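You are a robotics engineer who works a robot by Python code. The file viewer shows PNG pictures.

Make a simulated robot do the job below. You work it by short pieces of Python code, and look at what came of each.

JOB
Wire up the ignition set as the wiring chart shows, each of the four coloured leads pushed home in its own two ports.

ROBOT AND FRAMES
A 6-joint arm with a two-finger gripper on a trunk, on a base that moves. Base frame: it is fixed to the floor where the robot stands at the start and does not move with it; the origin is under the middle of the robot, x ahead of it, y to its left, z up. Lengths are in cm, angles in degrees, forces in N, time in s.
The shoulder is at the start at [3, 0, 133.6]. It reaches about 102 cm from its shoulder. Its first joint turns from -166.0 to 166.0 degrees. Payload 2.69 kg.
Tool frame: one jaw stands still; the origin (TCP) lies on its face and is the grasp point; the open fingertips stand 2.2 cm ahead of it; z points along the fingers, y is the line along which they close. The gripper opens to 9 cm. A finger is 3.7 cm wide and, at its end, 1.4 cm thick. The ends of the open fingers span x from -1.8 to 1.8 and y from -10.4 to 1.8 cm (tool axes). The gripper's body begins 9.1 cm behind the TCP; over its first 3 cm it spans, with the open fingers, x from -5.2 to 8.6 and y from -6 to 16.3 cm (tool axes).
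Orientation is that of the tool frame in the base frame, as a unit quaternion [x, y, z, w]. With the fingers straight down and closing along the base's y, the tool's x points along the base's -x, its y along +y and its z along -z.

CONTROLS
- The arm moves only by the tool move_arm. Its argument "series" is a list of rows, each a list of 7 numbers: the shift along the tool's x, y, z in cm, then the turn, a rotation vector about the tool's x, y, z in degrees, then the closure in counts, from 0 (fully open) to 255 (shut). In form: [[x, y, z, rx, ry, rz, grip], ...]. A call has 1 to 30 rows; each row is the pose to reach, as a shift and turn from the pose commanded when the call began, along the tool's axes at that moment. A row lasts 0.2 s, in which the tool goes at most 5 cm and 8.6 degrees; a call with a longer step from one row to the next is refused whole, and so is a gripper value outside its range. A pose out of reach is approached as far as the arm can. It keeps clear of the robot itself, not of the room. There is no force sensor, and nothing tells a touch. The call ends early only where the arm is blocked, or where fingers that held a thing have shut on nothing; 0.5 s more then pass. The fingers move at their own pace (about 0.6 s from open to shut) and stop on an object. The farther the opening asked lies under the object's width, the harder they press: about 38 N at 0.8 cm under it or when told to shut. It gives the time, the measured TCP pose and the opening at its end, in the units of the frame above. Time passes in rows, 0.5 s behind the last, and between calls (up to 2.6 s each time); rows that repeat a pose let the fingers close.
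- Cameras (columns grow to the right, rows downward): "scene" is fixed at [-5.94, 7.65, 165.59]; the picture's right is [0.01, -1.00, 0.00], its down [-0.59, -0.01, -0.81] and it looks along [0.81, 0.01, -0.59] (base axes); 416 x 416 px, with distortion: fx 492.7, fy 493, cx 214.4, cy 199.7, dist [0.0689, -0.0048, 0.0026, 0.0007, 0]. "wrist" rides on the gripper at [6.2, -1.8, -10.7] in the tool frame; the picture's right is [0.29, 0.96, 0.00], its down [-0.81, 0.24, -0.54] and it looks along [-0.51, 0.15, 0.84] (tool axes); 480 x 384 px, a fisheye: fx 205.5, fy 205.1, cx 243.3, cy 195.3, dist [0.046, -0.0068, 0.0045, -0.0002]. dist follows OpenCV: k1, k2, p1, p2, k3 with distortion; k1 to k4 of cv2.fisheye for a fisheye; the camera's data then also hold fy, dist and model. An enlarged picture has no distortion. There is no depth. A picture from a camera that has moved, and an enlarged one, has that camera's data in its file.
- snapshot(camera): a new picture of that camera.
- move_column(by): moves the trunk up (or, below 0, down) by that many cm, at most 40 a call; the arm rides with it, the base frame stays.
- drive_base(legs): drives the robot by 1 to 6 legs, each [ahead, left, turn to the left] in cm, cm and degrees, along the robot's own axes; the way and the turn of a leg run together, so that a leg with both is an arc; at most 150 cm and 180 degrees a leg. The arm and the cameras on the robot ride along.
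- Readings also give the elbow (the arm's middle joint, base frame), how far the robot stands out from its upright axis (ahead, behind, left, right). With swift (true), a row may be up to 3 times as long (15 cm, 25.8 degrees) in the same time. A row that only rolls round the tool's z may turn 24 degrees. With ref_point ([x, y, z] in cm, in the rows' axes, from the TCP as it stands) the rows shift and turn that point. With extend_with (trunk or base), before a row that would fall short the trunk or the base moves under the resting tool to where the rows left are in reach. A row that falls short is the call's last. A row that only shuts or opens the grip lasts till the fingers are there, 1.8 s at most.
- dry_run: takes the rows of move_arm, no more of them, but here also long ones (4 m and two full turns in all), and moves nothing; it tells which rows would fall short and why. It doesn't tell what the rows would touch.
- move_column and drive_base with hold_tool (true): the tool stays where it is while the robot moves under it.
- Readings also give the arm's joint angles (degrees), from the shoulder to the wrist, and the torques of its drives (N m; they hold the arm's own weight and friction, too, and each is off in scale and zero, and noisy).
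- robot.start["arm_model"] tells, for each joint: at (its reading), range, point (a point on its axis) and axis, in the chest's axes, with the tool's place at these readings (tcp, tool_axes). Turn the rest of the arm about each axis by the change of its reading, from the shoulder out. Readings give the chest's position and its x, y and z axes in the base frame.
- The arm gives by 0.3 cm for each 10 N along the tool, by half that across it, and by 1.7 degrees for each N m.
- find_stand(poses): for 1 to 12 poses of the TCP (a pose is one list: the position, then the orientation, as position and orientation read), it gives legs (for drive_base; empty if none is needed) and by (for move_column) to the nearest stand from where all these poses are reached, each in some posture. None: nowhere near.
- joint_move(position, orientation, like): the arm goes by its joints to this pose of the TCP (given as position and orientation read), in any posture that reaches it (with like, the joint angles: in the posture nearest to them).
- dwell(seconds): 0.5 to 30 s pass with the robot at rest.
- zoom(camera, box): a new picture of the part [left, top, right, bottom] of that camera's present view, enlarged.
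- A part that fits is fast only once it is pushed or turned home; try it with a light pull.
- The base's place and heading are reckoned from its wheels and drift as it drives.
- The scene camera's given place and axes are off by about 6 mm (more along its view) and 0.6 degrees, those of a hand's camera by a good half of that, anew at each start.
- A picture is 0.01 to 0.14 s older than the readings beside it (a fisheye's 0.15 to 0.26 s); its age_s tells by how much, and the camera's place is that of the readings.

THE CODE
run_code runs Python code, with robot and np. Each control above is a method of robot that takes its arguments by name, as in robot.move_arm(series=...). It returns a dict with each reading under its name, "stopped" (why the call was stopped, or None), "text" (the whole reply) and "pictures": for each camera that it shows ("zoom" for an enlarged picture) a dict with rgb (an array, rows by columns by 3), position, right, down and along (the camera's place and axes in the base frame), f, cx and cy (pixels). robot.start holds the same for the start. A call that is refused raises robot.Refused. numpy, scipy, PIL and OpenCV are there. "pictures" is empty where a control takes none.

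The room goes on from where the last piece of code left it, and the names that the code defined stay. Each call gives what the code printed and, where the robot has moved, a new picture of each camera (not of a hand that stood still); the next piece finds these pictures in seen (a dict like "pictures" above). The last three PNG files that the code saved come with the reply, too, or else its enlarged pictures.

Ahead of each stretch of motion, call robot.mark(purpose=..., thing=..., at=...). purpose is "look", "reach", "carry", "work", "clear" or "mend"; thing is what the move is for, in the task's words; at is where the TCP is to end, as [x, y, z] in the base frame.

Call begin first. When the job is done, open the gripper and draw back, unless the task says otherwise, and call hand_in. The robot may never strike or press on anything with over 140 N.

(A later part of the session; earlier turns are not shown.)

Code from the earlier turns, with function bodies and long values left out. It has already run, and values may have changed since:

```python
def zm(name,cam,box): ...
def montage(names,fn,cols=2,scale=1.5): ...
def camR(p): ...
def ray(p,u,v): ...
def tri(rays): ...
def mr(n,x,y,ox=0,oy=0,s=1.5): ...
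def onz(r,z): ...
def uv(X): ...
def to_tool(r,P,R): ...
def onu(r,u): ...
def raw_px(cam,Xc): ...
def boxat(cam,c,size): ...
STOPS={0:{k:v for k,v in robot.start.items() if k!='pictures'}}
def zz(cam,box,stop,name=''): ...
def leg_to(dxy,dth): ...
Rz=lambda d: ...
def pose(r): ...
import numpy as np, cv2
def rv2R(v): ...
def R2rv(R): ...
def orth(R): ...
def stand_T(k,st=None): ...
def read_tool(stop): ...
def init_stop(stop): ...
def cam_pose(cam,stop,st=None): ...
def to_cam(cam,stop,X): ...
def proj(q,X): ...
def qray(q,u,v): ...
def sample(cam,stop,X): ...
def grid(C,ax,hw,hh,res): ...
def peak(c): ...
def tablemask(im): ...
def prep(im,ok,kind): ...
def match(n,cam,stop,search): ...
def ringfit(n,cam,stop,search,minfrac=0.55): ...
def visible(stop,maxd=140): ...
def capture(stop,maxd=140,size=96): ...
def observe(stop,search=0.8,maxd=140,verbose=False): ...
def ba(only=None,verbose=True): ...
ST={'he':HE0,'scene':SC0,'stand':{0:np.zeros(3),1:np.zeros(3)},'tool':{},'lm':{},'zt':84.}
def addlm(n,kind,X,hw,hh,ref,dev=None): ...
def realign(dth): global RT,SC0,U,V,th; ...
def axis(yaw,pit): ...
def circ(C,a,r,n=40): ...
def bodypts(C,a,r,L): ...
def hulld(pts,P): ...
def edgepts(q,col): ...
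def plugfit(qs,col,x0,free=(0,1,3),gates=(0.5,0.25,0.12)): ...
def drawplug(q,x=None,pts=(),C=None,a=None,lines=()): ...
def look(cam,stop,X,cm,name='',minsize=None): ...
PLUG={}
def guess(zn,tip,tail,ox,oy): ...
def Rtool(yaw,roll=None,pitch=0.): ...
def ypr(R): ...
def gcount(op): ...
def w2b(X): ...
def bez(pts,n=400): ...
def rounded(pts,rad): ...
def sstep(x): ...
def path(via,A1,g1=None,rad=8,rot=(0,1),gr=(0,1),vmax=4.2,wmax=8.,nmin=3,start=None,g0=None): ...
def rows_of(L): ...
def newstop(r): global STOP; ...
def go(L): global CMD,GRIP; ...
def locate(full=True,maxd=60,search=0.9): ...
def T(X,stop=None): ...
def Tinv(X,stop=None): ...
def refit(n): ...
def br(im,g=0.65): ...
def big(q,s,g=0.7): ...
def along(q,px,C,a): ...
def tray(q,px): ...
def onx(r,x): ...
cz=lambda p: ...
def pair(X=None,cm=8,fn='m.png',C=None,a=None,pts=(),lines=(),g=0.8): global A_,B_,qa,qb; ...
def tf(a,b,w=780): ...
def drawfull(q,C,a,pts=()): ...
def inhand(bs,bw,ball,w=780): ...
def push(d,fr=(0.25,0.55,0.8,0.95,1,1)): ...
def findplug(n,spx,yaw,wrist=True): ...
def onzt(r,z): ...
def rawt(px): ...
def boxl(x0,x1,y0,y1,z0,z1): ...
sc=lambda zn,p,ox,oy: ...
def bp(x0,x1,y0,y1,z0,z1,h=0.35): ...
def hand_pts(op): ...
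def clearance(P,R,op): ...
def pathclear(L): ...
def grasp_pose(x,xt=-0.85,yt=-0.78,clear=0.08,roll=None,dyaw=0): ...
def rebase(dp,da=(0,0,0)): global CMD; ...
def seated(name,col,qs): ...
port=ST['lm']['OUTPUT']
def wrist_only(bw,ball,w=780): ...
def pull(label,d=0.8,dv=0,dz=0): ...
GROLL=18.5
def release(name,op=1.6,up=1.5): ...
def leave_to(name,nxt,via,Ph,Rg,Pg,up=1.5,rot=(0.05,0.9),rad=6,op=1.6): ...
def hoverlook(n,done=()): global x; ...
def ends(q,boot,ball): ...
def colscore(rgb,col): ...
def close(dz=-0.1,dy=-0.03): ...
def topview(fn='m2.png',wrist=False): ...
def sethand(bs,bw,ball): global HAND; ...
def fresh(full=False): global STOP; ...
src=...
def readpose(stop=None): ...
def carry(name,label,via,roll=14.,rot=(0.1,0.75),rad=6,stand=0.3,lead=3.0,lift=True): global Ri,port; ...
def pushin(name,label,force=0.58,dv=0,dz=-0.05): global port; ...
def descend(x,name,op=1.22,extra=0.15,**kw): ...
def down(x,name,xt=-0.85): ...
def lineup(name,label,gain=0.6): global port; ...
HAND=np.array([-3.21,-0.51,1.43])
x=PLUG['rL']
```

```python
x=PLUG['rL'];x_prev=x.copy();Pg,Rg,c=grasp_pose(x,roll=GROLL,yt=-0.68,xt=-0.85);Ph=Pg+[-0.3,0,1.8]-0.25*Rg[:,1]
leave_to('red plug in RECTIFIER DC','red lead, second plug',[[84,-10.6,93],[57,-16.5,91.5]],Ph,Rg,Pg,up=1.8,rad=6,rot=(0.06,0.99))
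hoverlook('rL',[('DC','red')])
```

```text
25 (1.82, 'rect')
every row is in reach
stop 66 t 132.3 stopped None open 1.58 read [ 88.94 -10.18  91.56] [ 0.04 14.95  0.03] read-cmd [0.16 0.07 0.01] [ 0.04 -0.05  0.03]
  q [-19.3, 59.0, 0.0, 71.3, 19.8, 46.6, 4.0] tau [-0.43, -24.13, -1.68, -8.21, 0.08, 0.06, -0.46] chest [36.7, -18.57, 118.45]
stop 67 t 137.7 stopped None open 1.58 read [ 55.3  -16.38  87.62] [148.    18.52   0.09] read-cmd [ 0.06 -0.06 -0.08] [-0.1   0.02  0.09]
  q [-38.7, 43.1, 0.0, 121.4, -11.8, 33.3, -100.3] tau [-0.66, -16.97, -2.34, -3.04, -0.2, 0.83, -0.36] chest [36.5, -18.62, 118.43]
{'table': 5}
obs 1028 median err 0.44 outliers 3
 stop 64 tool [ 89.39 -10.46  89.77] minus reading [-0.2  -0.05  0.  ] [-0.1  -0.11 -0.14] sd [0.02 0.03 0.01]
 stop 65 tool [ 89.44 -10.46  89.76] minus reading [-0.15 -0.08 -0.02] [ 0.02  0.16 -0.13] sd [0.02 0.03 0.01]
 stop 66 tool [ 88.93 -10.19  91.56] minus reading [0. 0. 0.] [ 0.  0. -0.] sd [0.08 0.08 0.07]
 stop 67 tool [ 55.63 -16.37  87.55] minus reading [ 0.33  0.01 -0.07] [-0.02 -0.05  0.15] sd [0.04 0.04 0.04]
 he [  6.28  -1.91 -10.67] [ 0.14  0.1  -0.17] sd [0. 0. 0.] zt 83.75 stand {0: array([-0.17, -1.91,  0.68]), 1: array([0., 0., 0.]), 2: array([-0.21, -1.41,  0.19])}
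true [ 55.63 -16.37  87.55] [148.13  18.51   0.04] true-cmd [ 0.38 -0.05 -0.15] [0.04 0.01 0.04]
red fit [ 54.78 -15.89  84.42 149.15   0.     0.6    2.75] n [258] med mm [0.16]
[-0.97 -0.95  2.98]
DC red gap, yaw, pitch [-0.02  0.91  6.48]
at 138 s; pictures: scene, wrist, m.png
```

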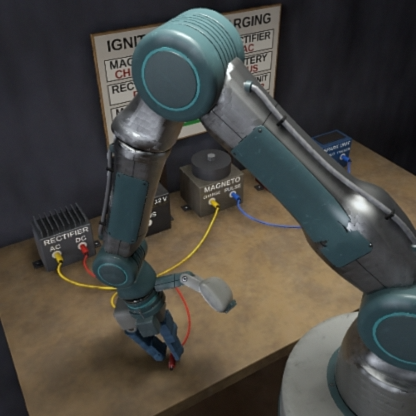

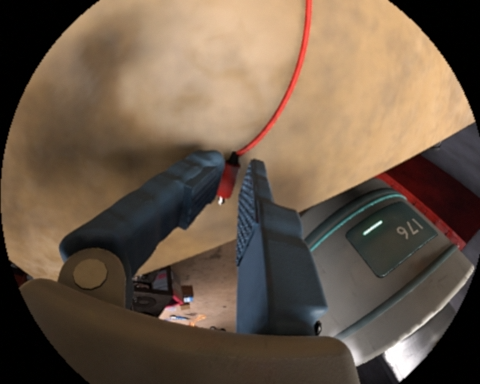

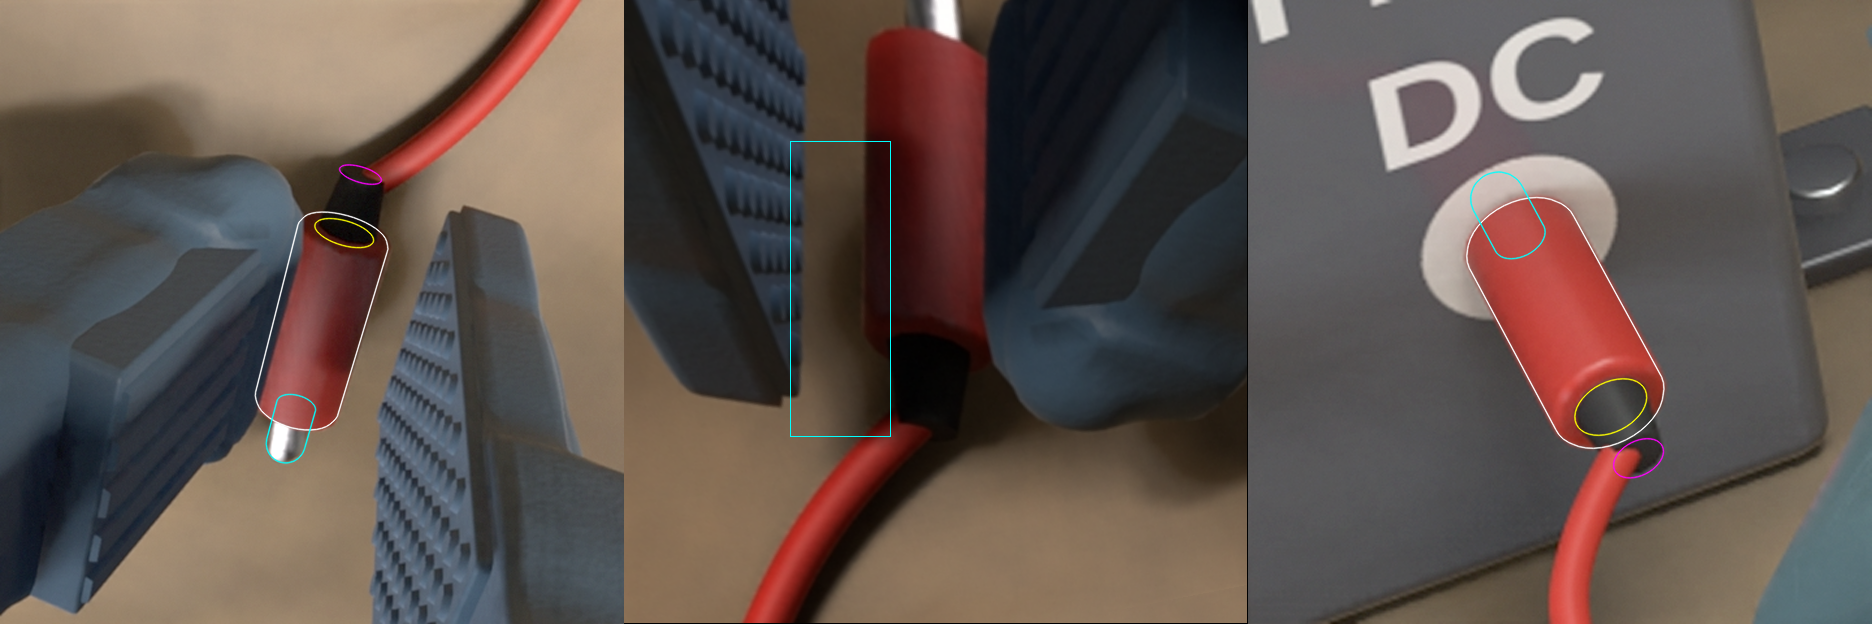

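```python
x=PLUG['rL'].copy();x[3]=148.2
if down(x,'red lead, second plug',xt=-0.8): r=close()
```

```text
clear (25.57, 'rect', array([  8.6,  -3.4, -13. ]))
stop 68 t 138.7 stopped None open 1.24 read [ 55.22 -16.47  86.03] [148.46  18.62  -0.02] read-cmd [ 0.19 -0.03  0.21] [ 0.28  0.13 -0.  ]
  q [-38.9, 45.3, 0.0, 120.9, -12.9, 31.6, -99.5] tau [-1.35, -13.72, -1.92, -2.0, 0.01, -0.1, -0.38] chest [36.47, -18.67, 118.45]
{'table': 6}
obs 6 median err 1.06 outliers 0
 stop 68 tool [ 55.47 -16.37  85.98] minus reading [ 0.25  0.1  -0.05] [ 0.02 -0.03  0.1 ] sd [0.02 0.03 0.03]
true [ 55.47 -16.37  85.98] [148.57  18.59  -0.03] true-cmd [0.44 0.07 0.16] [ 0.38  0.1  -0.01]
[-0.84 -0.54  1.46] tip height 0.08757596507199139
at 139 s; pictures: scene, wrist, m2.png
```

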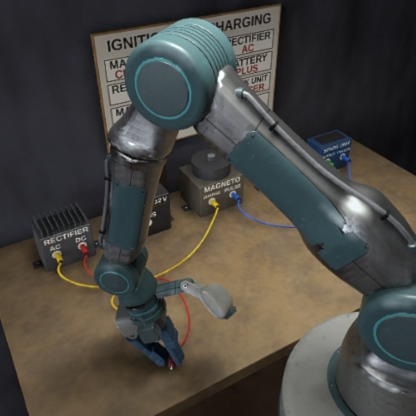

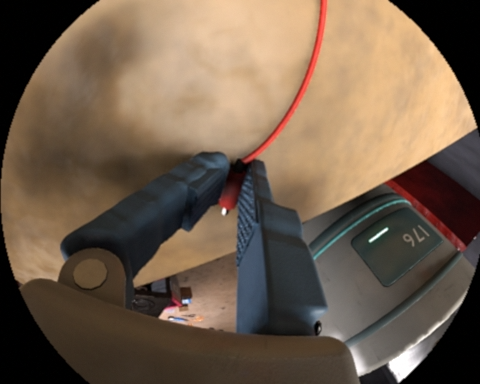

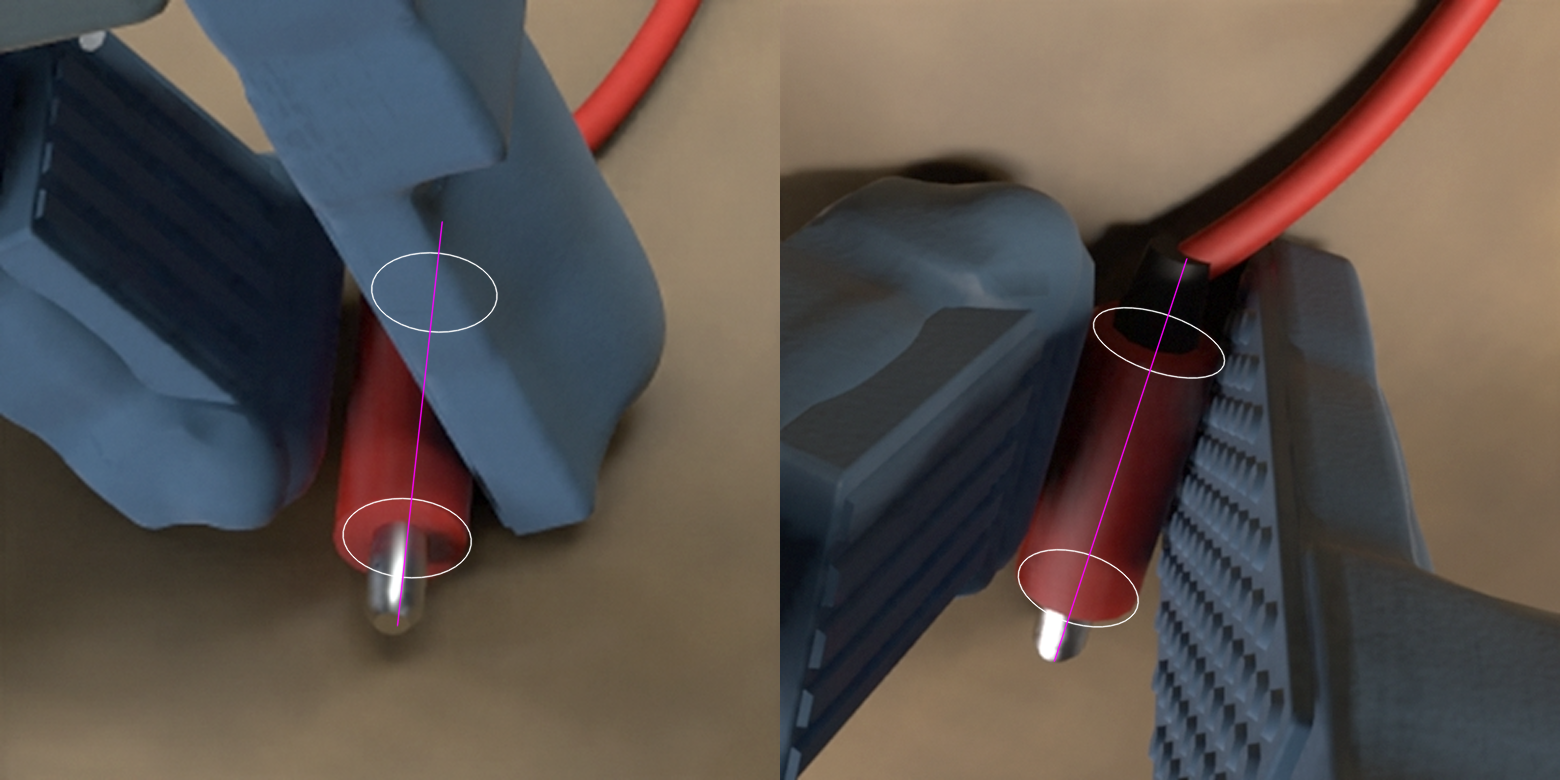

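```python
r=close(dy=0)
assert r['opening']>0.72
HAND=np.array([-3.19,-0.51,1.44])
carry('PLUS','red lead to BATTERY PLUS',[[68,-17,92.5]],roll=15,rad=7,lead=4.5,stand=0.4,rot=(0.03,0.92))
topview()
```

```text
stop 69 t 139.5 stopped None open 0.81 read [ 55.23 -16.4   86.11] [148.55  18.7   -0.04] read-cmd [0.2  0.04 0.39] [ 0.37  0.21 -0.02]
  q [-39.0, 45.4, 0.0, 120.8, -12.9, 31.8, -99.4] tau [-0.67, -14.68, -1.54, -1.78, -0.08, -0.14, -0.36] chest [36.49, -18.67, 118.43]
{'table': 6}
obs 6 median err 0.64 outliers 0
 stop 69 tool [ 55.46 -16.36  86.  ] minus reading [ 0.23  0.04 -0.11] [ 0.02 -0.04  0.05] sd [0.02 0.03 0.03]
true [ 55.46 -16.36  86.  ] [148.6   18.67  -0.07] true-cmd [0.43 0.08 0.27] [ 0.42  0.17 -0.05]
tip height 0.1073590116607619
27 [(3.92, 'bat'), (3.0, 'bat'), (2.44, 'bat'), (2.39, 'bat'), (2.04, 'bat'), (1.99, 'bat')]
every row is in reach
stop 70 t 145.6 stopped None open 0.81 read [ 88.34 -27.34  89.65] [ 0.31 15.2   0.14] read-cmd [ 0.16  0.05 -0.1 ] [0.31 0.2  0.14]
  q [-4.7, 56.4, 0.0, 80.6, 22.2, 44.1, -13.8] tau [-0.72, -23.01, -1.64, -7.56, 0.21, 0.2, -0.33] chest [36.73, -18.6, 118.42]
{'ring': 1, 'face': 7, 'table': 2}
obs 1050 median err 0.44 outliers 3
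 stop 67 tool [ 55.61 -16.38  87.55] minus reading [ 0.3  -0.   -0.07] [-0.01 -0.04  0.14] sd [0.04 0.04 0.04]
 stop 68 tool [ 55.46 -16.37  85.98] minus reading [ 0.22  0.1  -0.05] [ 0.02 -0.01  0.11] sd [0.04 0.04 0.03]
 stop 69 tool [ 55.45 -16.36  86.  ] minus reading [ 0.2   0.03 -0.11] [ 0.02 -0.03  0.05] sd [0.04 0.04 0.03]
 stop 70 tool [ 88.25 -27.46  89.68] minus reading [-0.11 -0.12  0.03] [ 0.08 -0.12 -0.11] sd [0.02 0.02 0.02]
 he [  6.28  -1.91 -10.67] [ 0.14  0.1  -0.17] sd [0. 0. 0.] zt 83.75 stand {0: array([-0.17, -1.91,  0.68]), 1: array([0., 0., 0.]), 2: array([-0.19, -1.41,  0.19])}
true [ 88.25 -27.46  89.68] [ 0.2  15.28  0.26] true-cmd [ 0.07 -0.06 -0.07] [0.2  0.28 0.26]
to port [0.32 0.04 0.06]
at 146 s; pictures: scene, wrist, m.png, m2.png
```

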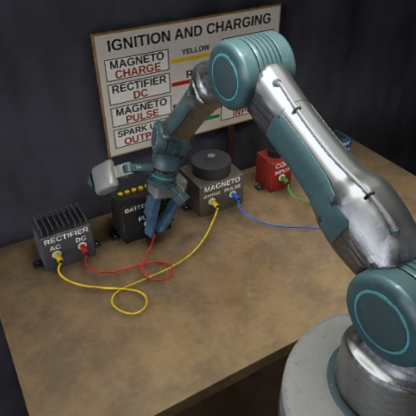

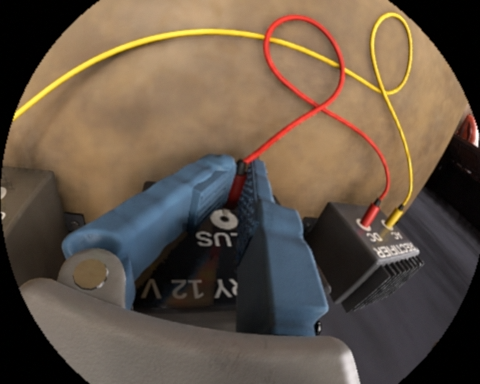

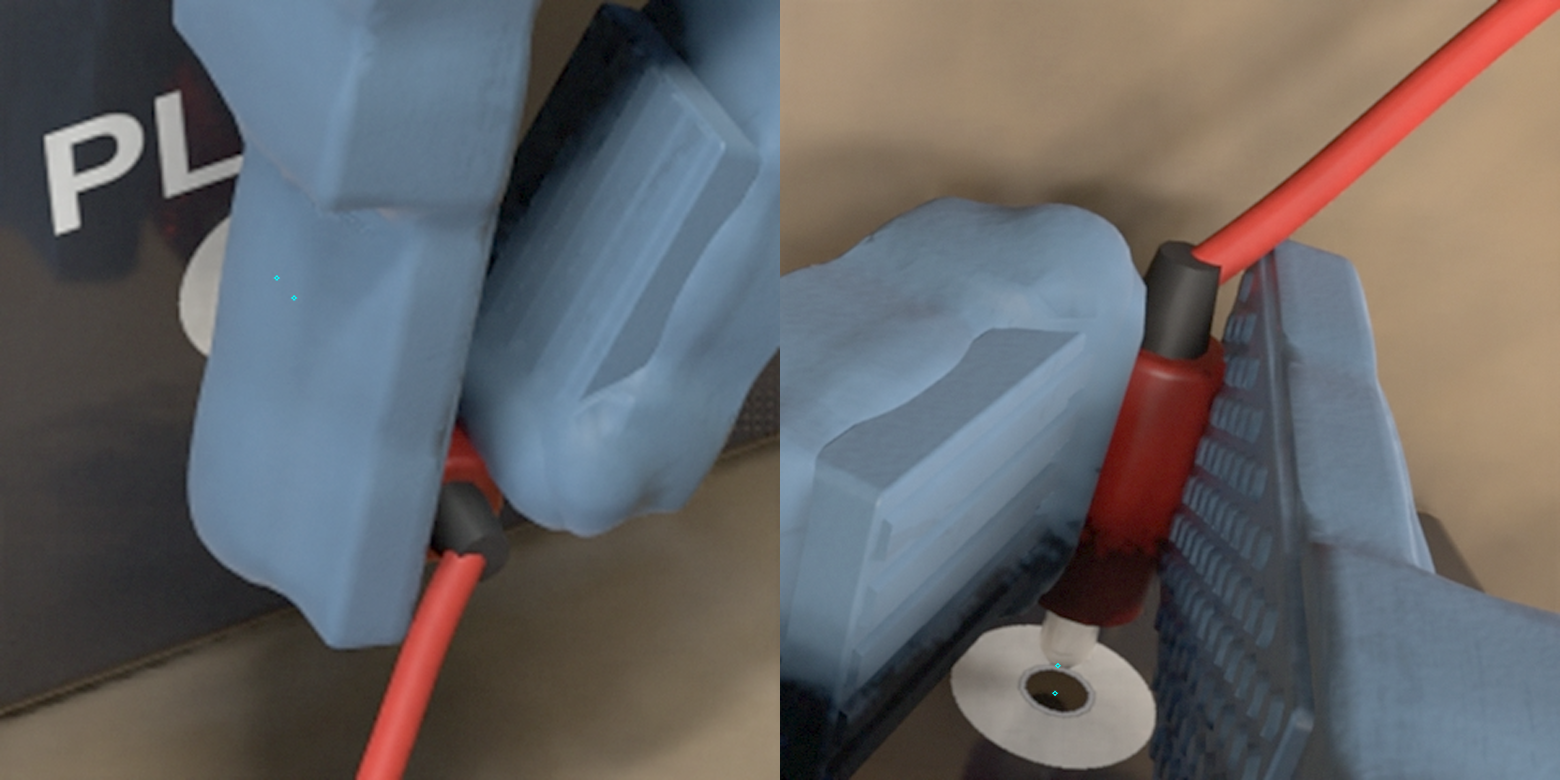

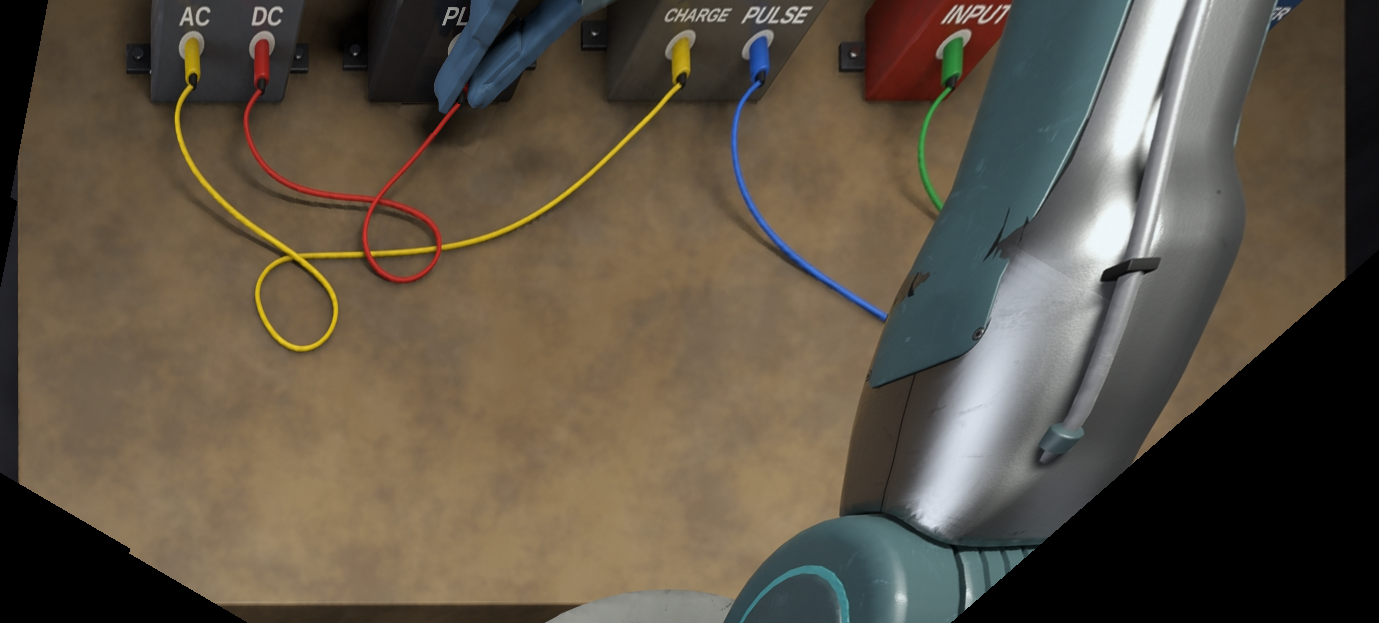

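```python
qs=[look('scene',STOP,ST['lm']['DC']-[1.5,0,0],7,minsize=20),look('wrist',STOP,ST['lm']['DC']-[1.5,0,0],5,minsize=24)];dc=seated('DC','red',qs)
montage([drawfull(big(q,1.3),*dc) for q in qs],'m2.png',scale=1)
sethand((484,555),(1190,258),(1067,641));print(port-T(HAND))
pushin('PLUS','red plug into BATTERY PLUS',force=0.48,dz=-0.02)
e=port-T(HAND);s_=STOPS[STOP]
if s_['stopped'] is None and -1.02<e[0]<-0.72 and s_['opening']>0.55:
    pull('red plug in BATTERY PLUS',float(np.clip((1.4-s_['joint torques'][5])/7.9,0.4,0.9)));pair(pts=[port,T(HAND)],g=0.65)
```

```text
DC red gap, yaw, pitch [0.03 0.2  3.43]
(array([-3.13, -0.49,  1.42]), array([-1.,  0.,  0.]))
boot [ 1.35 -0.5   1.52] miss 0.002 tip [-3.17 -0.49  1.47] axis [-1.    0.   -0.01]
HAND [-3.15 -0.49  1.44]
[0.36 0.02 0.05]
stop 71 t 146.8 stopped None open 0.81 read [ 89.65 -27.43  89.79] [ 0.29 15.18 -0.44] read-cmd [-0.35 -0.05  0.02] [ 0.29  0.18 -0.44]
  q [-4.7, 58.5, 0.0, 75.8, 20.8, 47.3, -11.9] tau [-0.34, -24.25, -1.44, -13.25, 0.82, -4.61, -0.56] chest [36.46, -18.83, 118.47]
{'face': 6, 'table': 2}
obs 8 median err 0.82 outliers 0
 stop 71 tool [ 89.52 -27.38  89.8 ] minus reading [-0.13  0.06  0.01] [ 0.   -0.16 -0.06] sd [0.03 0.03 0.02]
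true [ 89.52 -27.38  89.8 ] [ 0.24 15.18 -0.28] true-cmd [-0.48  0.01  0.04] [ 0.24  0.18 -0.28]
to port [-0.9  -0.05 -0.04]
stop 72 t 147.4 stopped None open 0.81 read [ 89.59 -27.43  89.83] [ 0.27 15.19  0.07] read-cmd [ 0.34 -0.04  0.07] [0.27 0.19 0.07]
  q [-4.7, 57.8, 0.0, 77.2, 21.2, 46.0, -12.4] tau [-0.99, -21.9, -1.25, -5.82, 0.36, 0.99, -0.42] chest [36.71, -18.66, 118.44]
{'face': 6, 'table': 3}
obs 9 median err 0.39 outliers 0
 stop 72 tool [ 89.53 -27.44  89.81] minus reading [-0.06 -0.02 -0.02] [ 0.01  0.04 -0.16] sd [0.02 0.02 0.02]
true [ 89.53 -27.44  89.81] [ 0.1  15.2   0.03] true-cmd [ 0.29 -0.06  0.05] [0.1  0.2  0.03]
to port [-0.92  0.02 -0.06]
at 147 s; pictures: scene, wrist, m2.png, m.png
```

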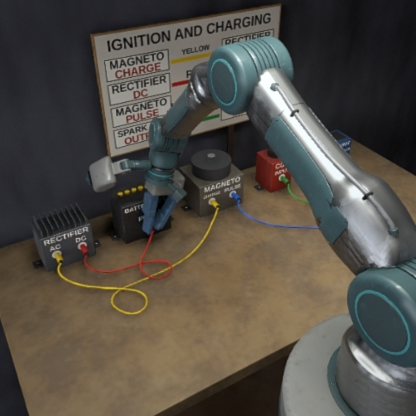

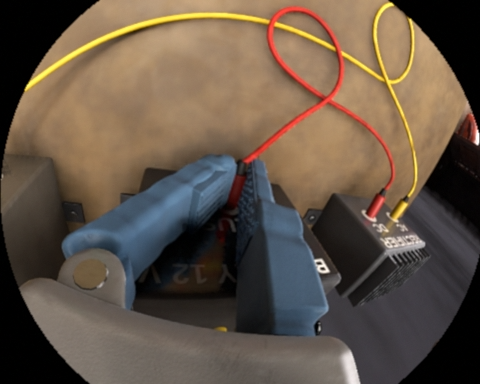

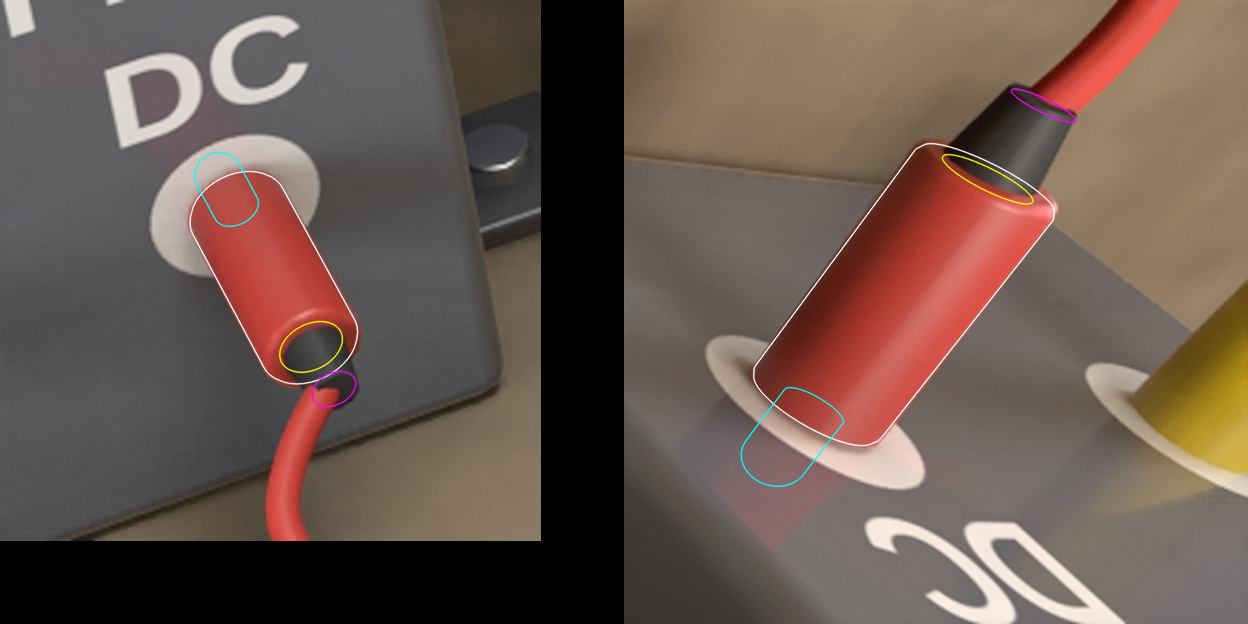

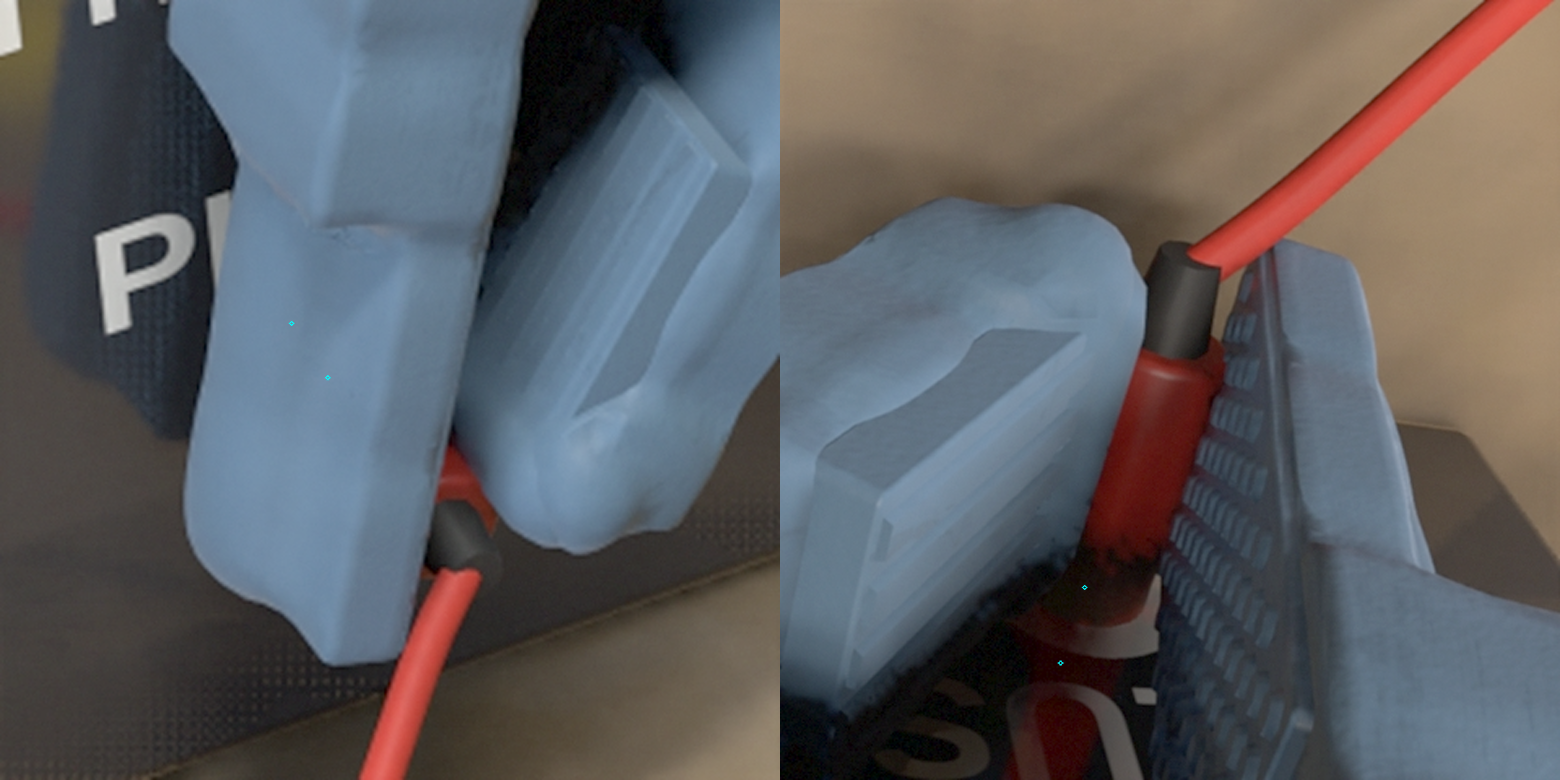

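```python
Lr=release('',1.6,1.8);Pe=np.array([64,-36,106.])
L=path([[85,-28,97],Pe],[0,0,0],g1=0,start=Lr[-1][:2],g0=Lr[-1][2],rad=6,rot=(0.2,1),gr=(0.3,0.9));print(len(L),min(pathclear(L)))
robot.mark(purpose='clear',thing='red plug in BATTERY PLUS',at=w2b(Pe));go(Lr+L)
locate(maxd=90)
COL=dict(AC='yellow',DC='red',PLUS='red',CHARGE='yellow',PULSE='blue',INPUT='green',OUTPUT='green',TRIGGER='blue');FQ={}
for n in COL: FQ[n]=[look('scene',STOP,ST['lm'][n]-[1,0,-0.5],10,minsize=24),look('wrist',STOP,ST['lm'][n]-[1.5,0,0],7,minsize=20)]
montage([FQ[n][0]['rgb'] for n in COL]+[FQ[n][1]['rgb'][::-1,::-1] for n in COL],'m.png',cols=4,scale=0.9)
```

```text
11 (2.01, 'bat')
stop 73 t 150.6 stopped None open 8.98 read [ 64.12 -36.05 105.94] [ 0.02  0.57 -0.06] read-cmd [ 0.12 -0.05 -0.06] [ 0.02  0.57 -0.06]
  q [-2.7, 14.5, 0.0, 127.3, 0.8, 38.1, 0.1] tau [-1.08, -11.71, -1.8, -6.89, -0.24, 0.11, -0.45] chest [36.53, -18.8, 118.55]
{'face': 12, 'table': 31}
obs 1110 median err 0.45 outliers 3
 stop 70 tool [ 88.25 -27.45  89.68] minus reading [-0.1  -0.13  0.03] [ 0.08 -0.11 -0.09] sd [0.02 0.02 0.02]
 stop 71 tool [ 89.52 -27.37  89.81] minus reading [-0.13  0.04  0.02] [ 0.   -0.16 -0.04] sd [0.03 0.03 0.02]
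 stop 72 tool [ 89.53 -27.44  89.82] minus reading [-0.05 -0.03 -0.02] [ 0.    0.04 -0.13] sd [0.03 0.03 0.02]
 stop 73 tool [ 64.19 -35.94 105.9 ] minus reading [ 0.09  0.08 -0.04] [ 0.06 -0.31 -0.04] sd [0.02 0.02 0.01]
 he [  6.28  -1.91 -10.67] [ 0.14  0.09 -0.17] sd [0. 0. 0.] zt 83.75 stand {0: array([-0.19, -1.91,  0.68]), 1: array([0., 0., 0.]), 2: array([-0.19, -1.35,  0.16])}
true [ 64.19 -35.94 105.9 ] [-0.05  0.63  0.25] true-cmd [ 0.19  0.06 -0.1 ] [-0.05  0.63  0.25]
at 151 s; pictures: scene, wrist, m.png
```

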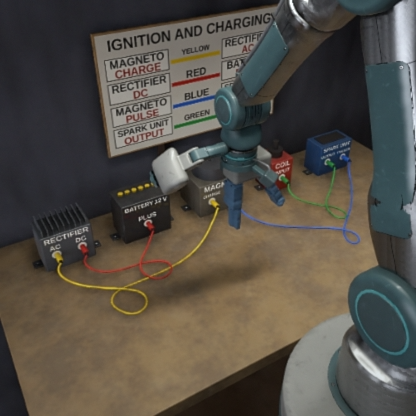

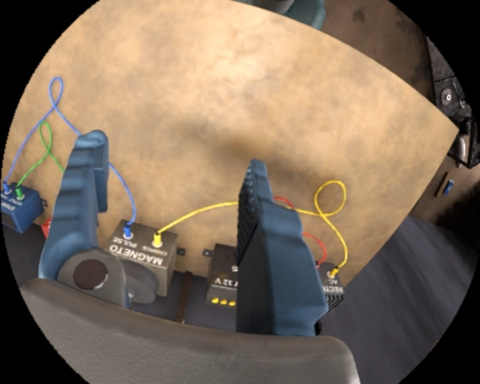

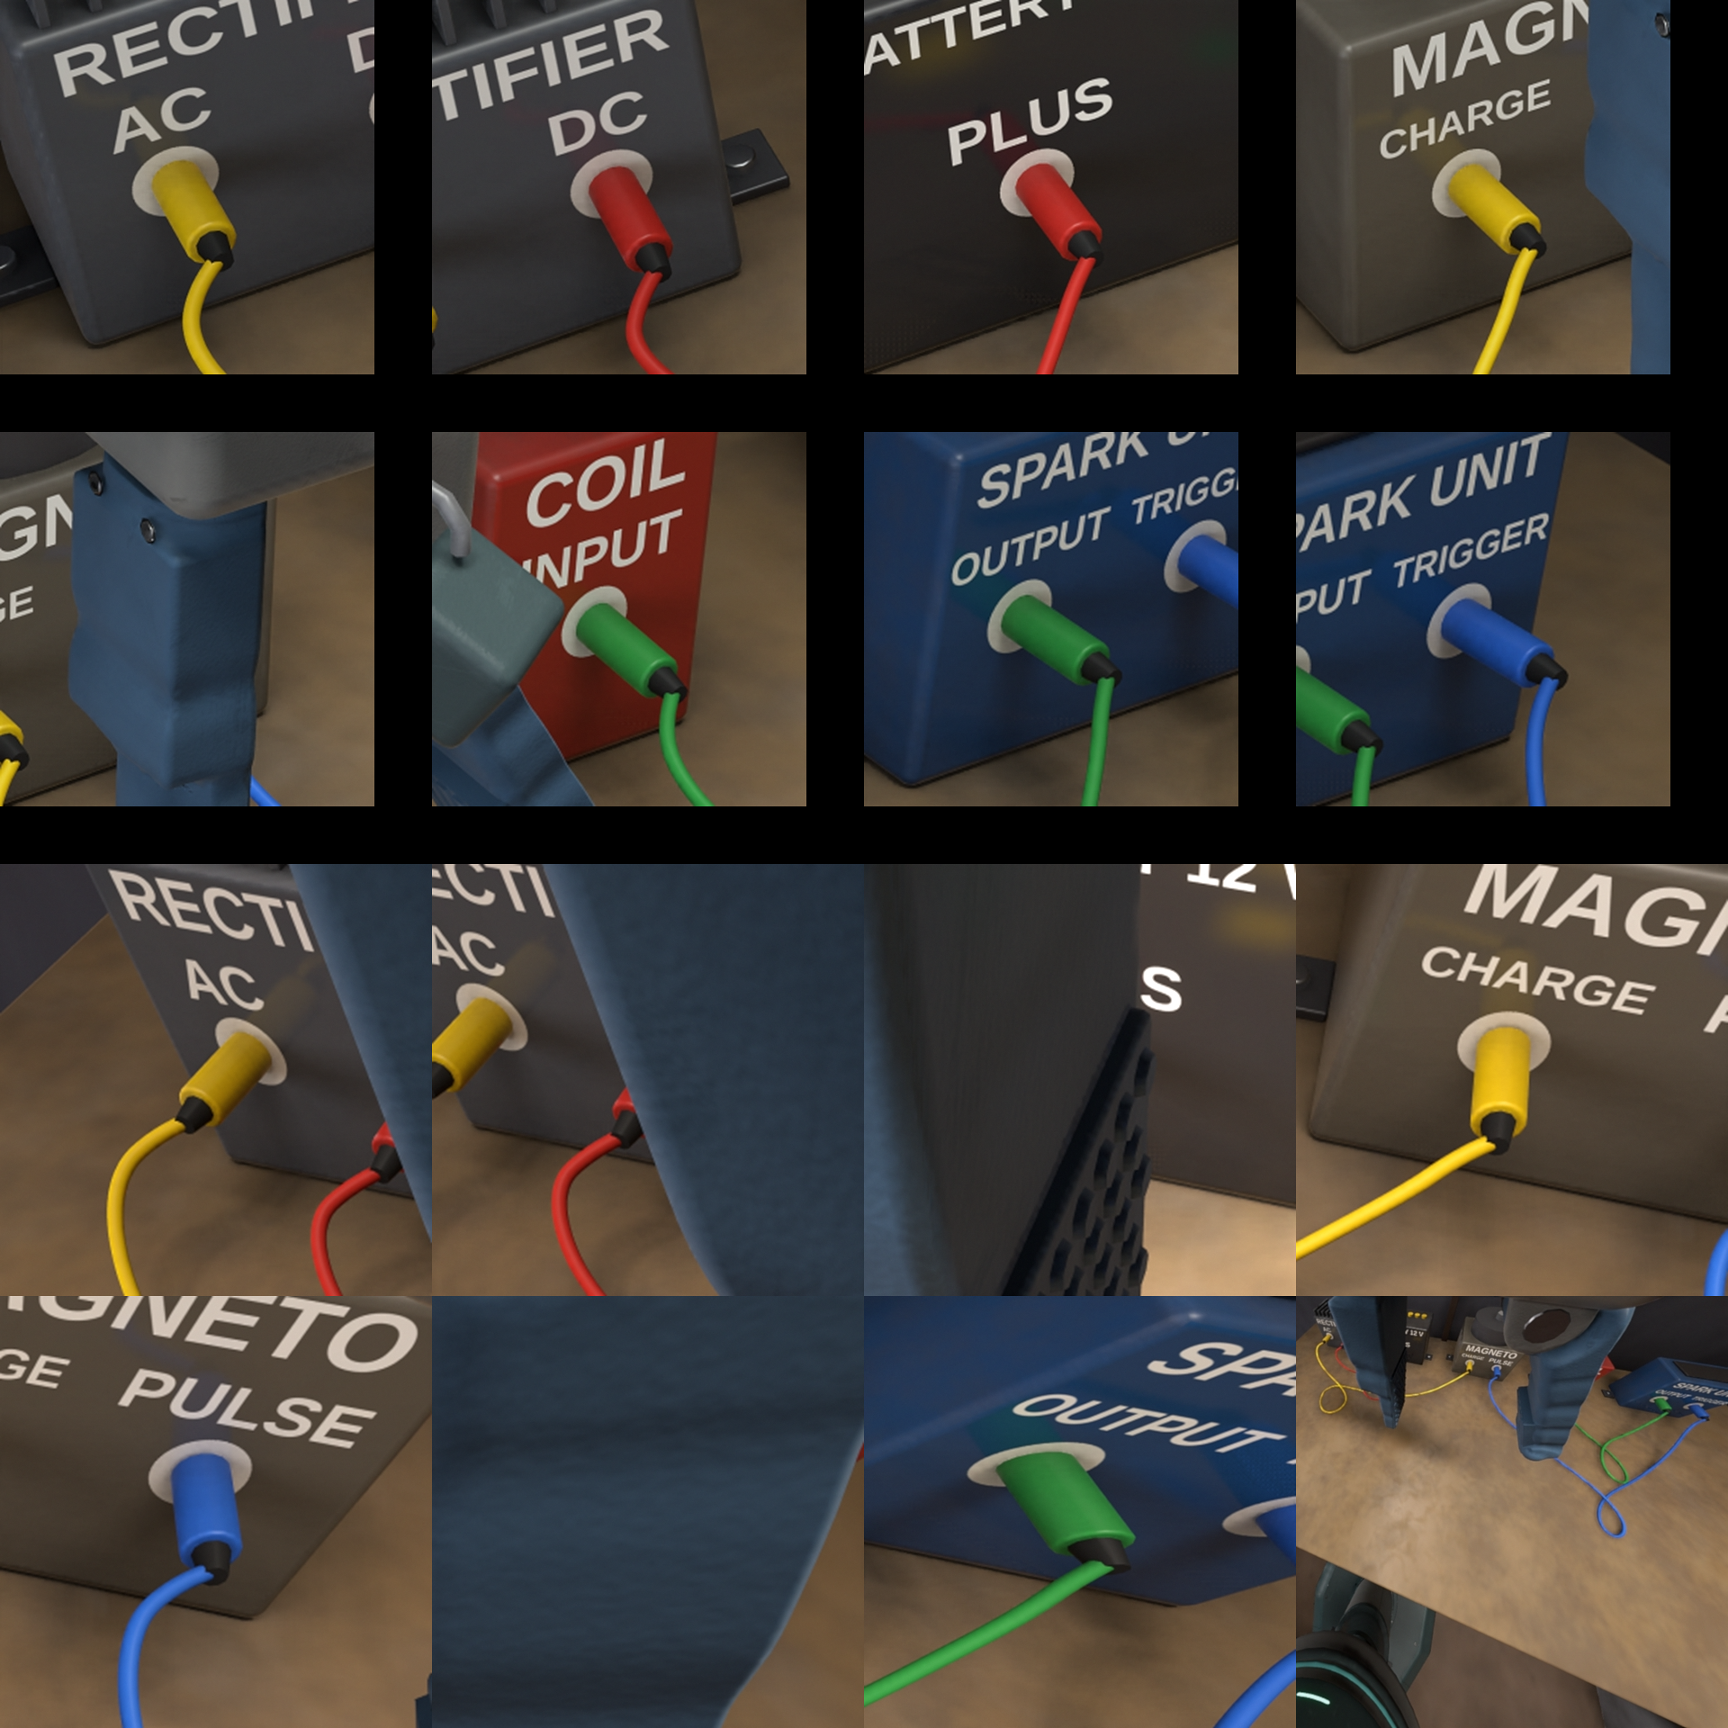

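```python
use=dict(AC=[0,1],DC=[0],PLUS=[0],CHARGE=[0,1],PULSE=[1],INPUT=[0],OUTPUT=[0,1],TRIGGER=[0])
for n,c_ in COL.items(): seated(n,c_,[FQ[n][i] for i in use[n]])
```

```text
AC yellow gap, yaw, pitch [ 0.02  1.9  -3.46]
DC red gap, yaw, pitch [0.01 0.76 5.44]
PLUS red gap, yaw, pitch [-0.05  0.85  3.58]
CHARGE yellow gap, yaw, pitch [ 0.02  0.83 -0.4 ]
PULSE blue gap, yaw, pitch [-0.03  1.78 -2.3 ]
INPUT green gap, yaw, pitch [0.03 0.2  3.03]
OUTPUT green gap, yaw, pitch [-0.02  0.59  0.35]
TRIGGER blue gap, yaw, pitch [ 0.04  0.45 -1.52]
at 151 s; pictures: none, as the robot has not moved
```

Request:
hand_in()

```text
Handed in.
```

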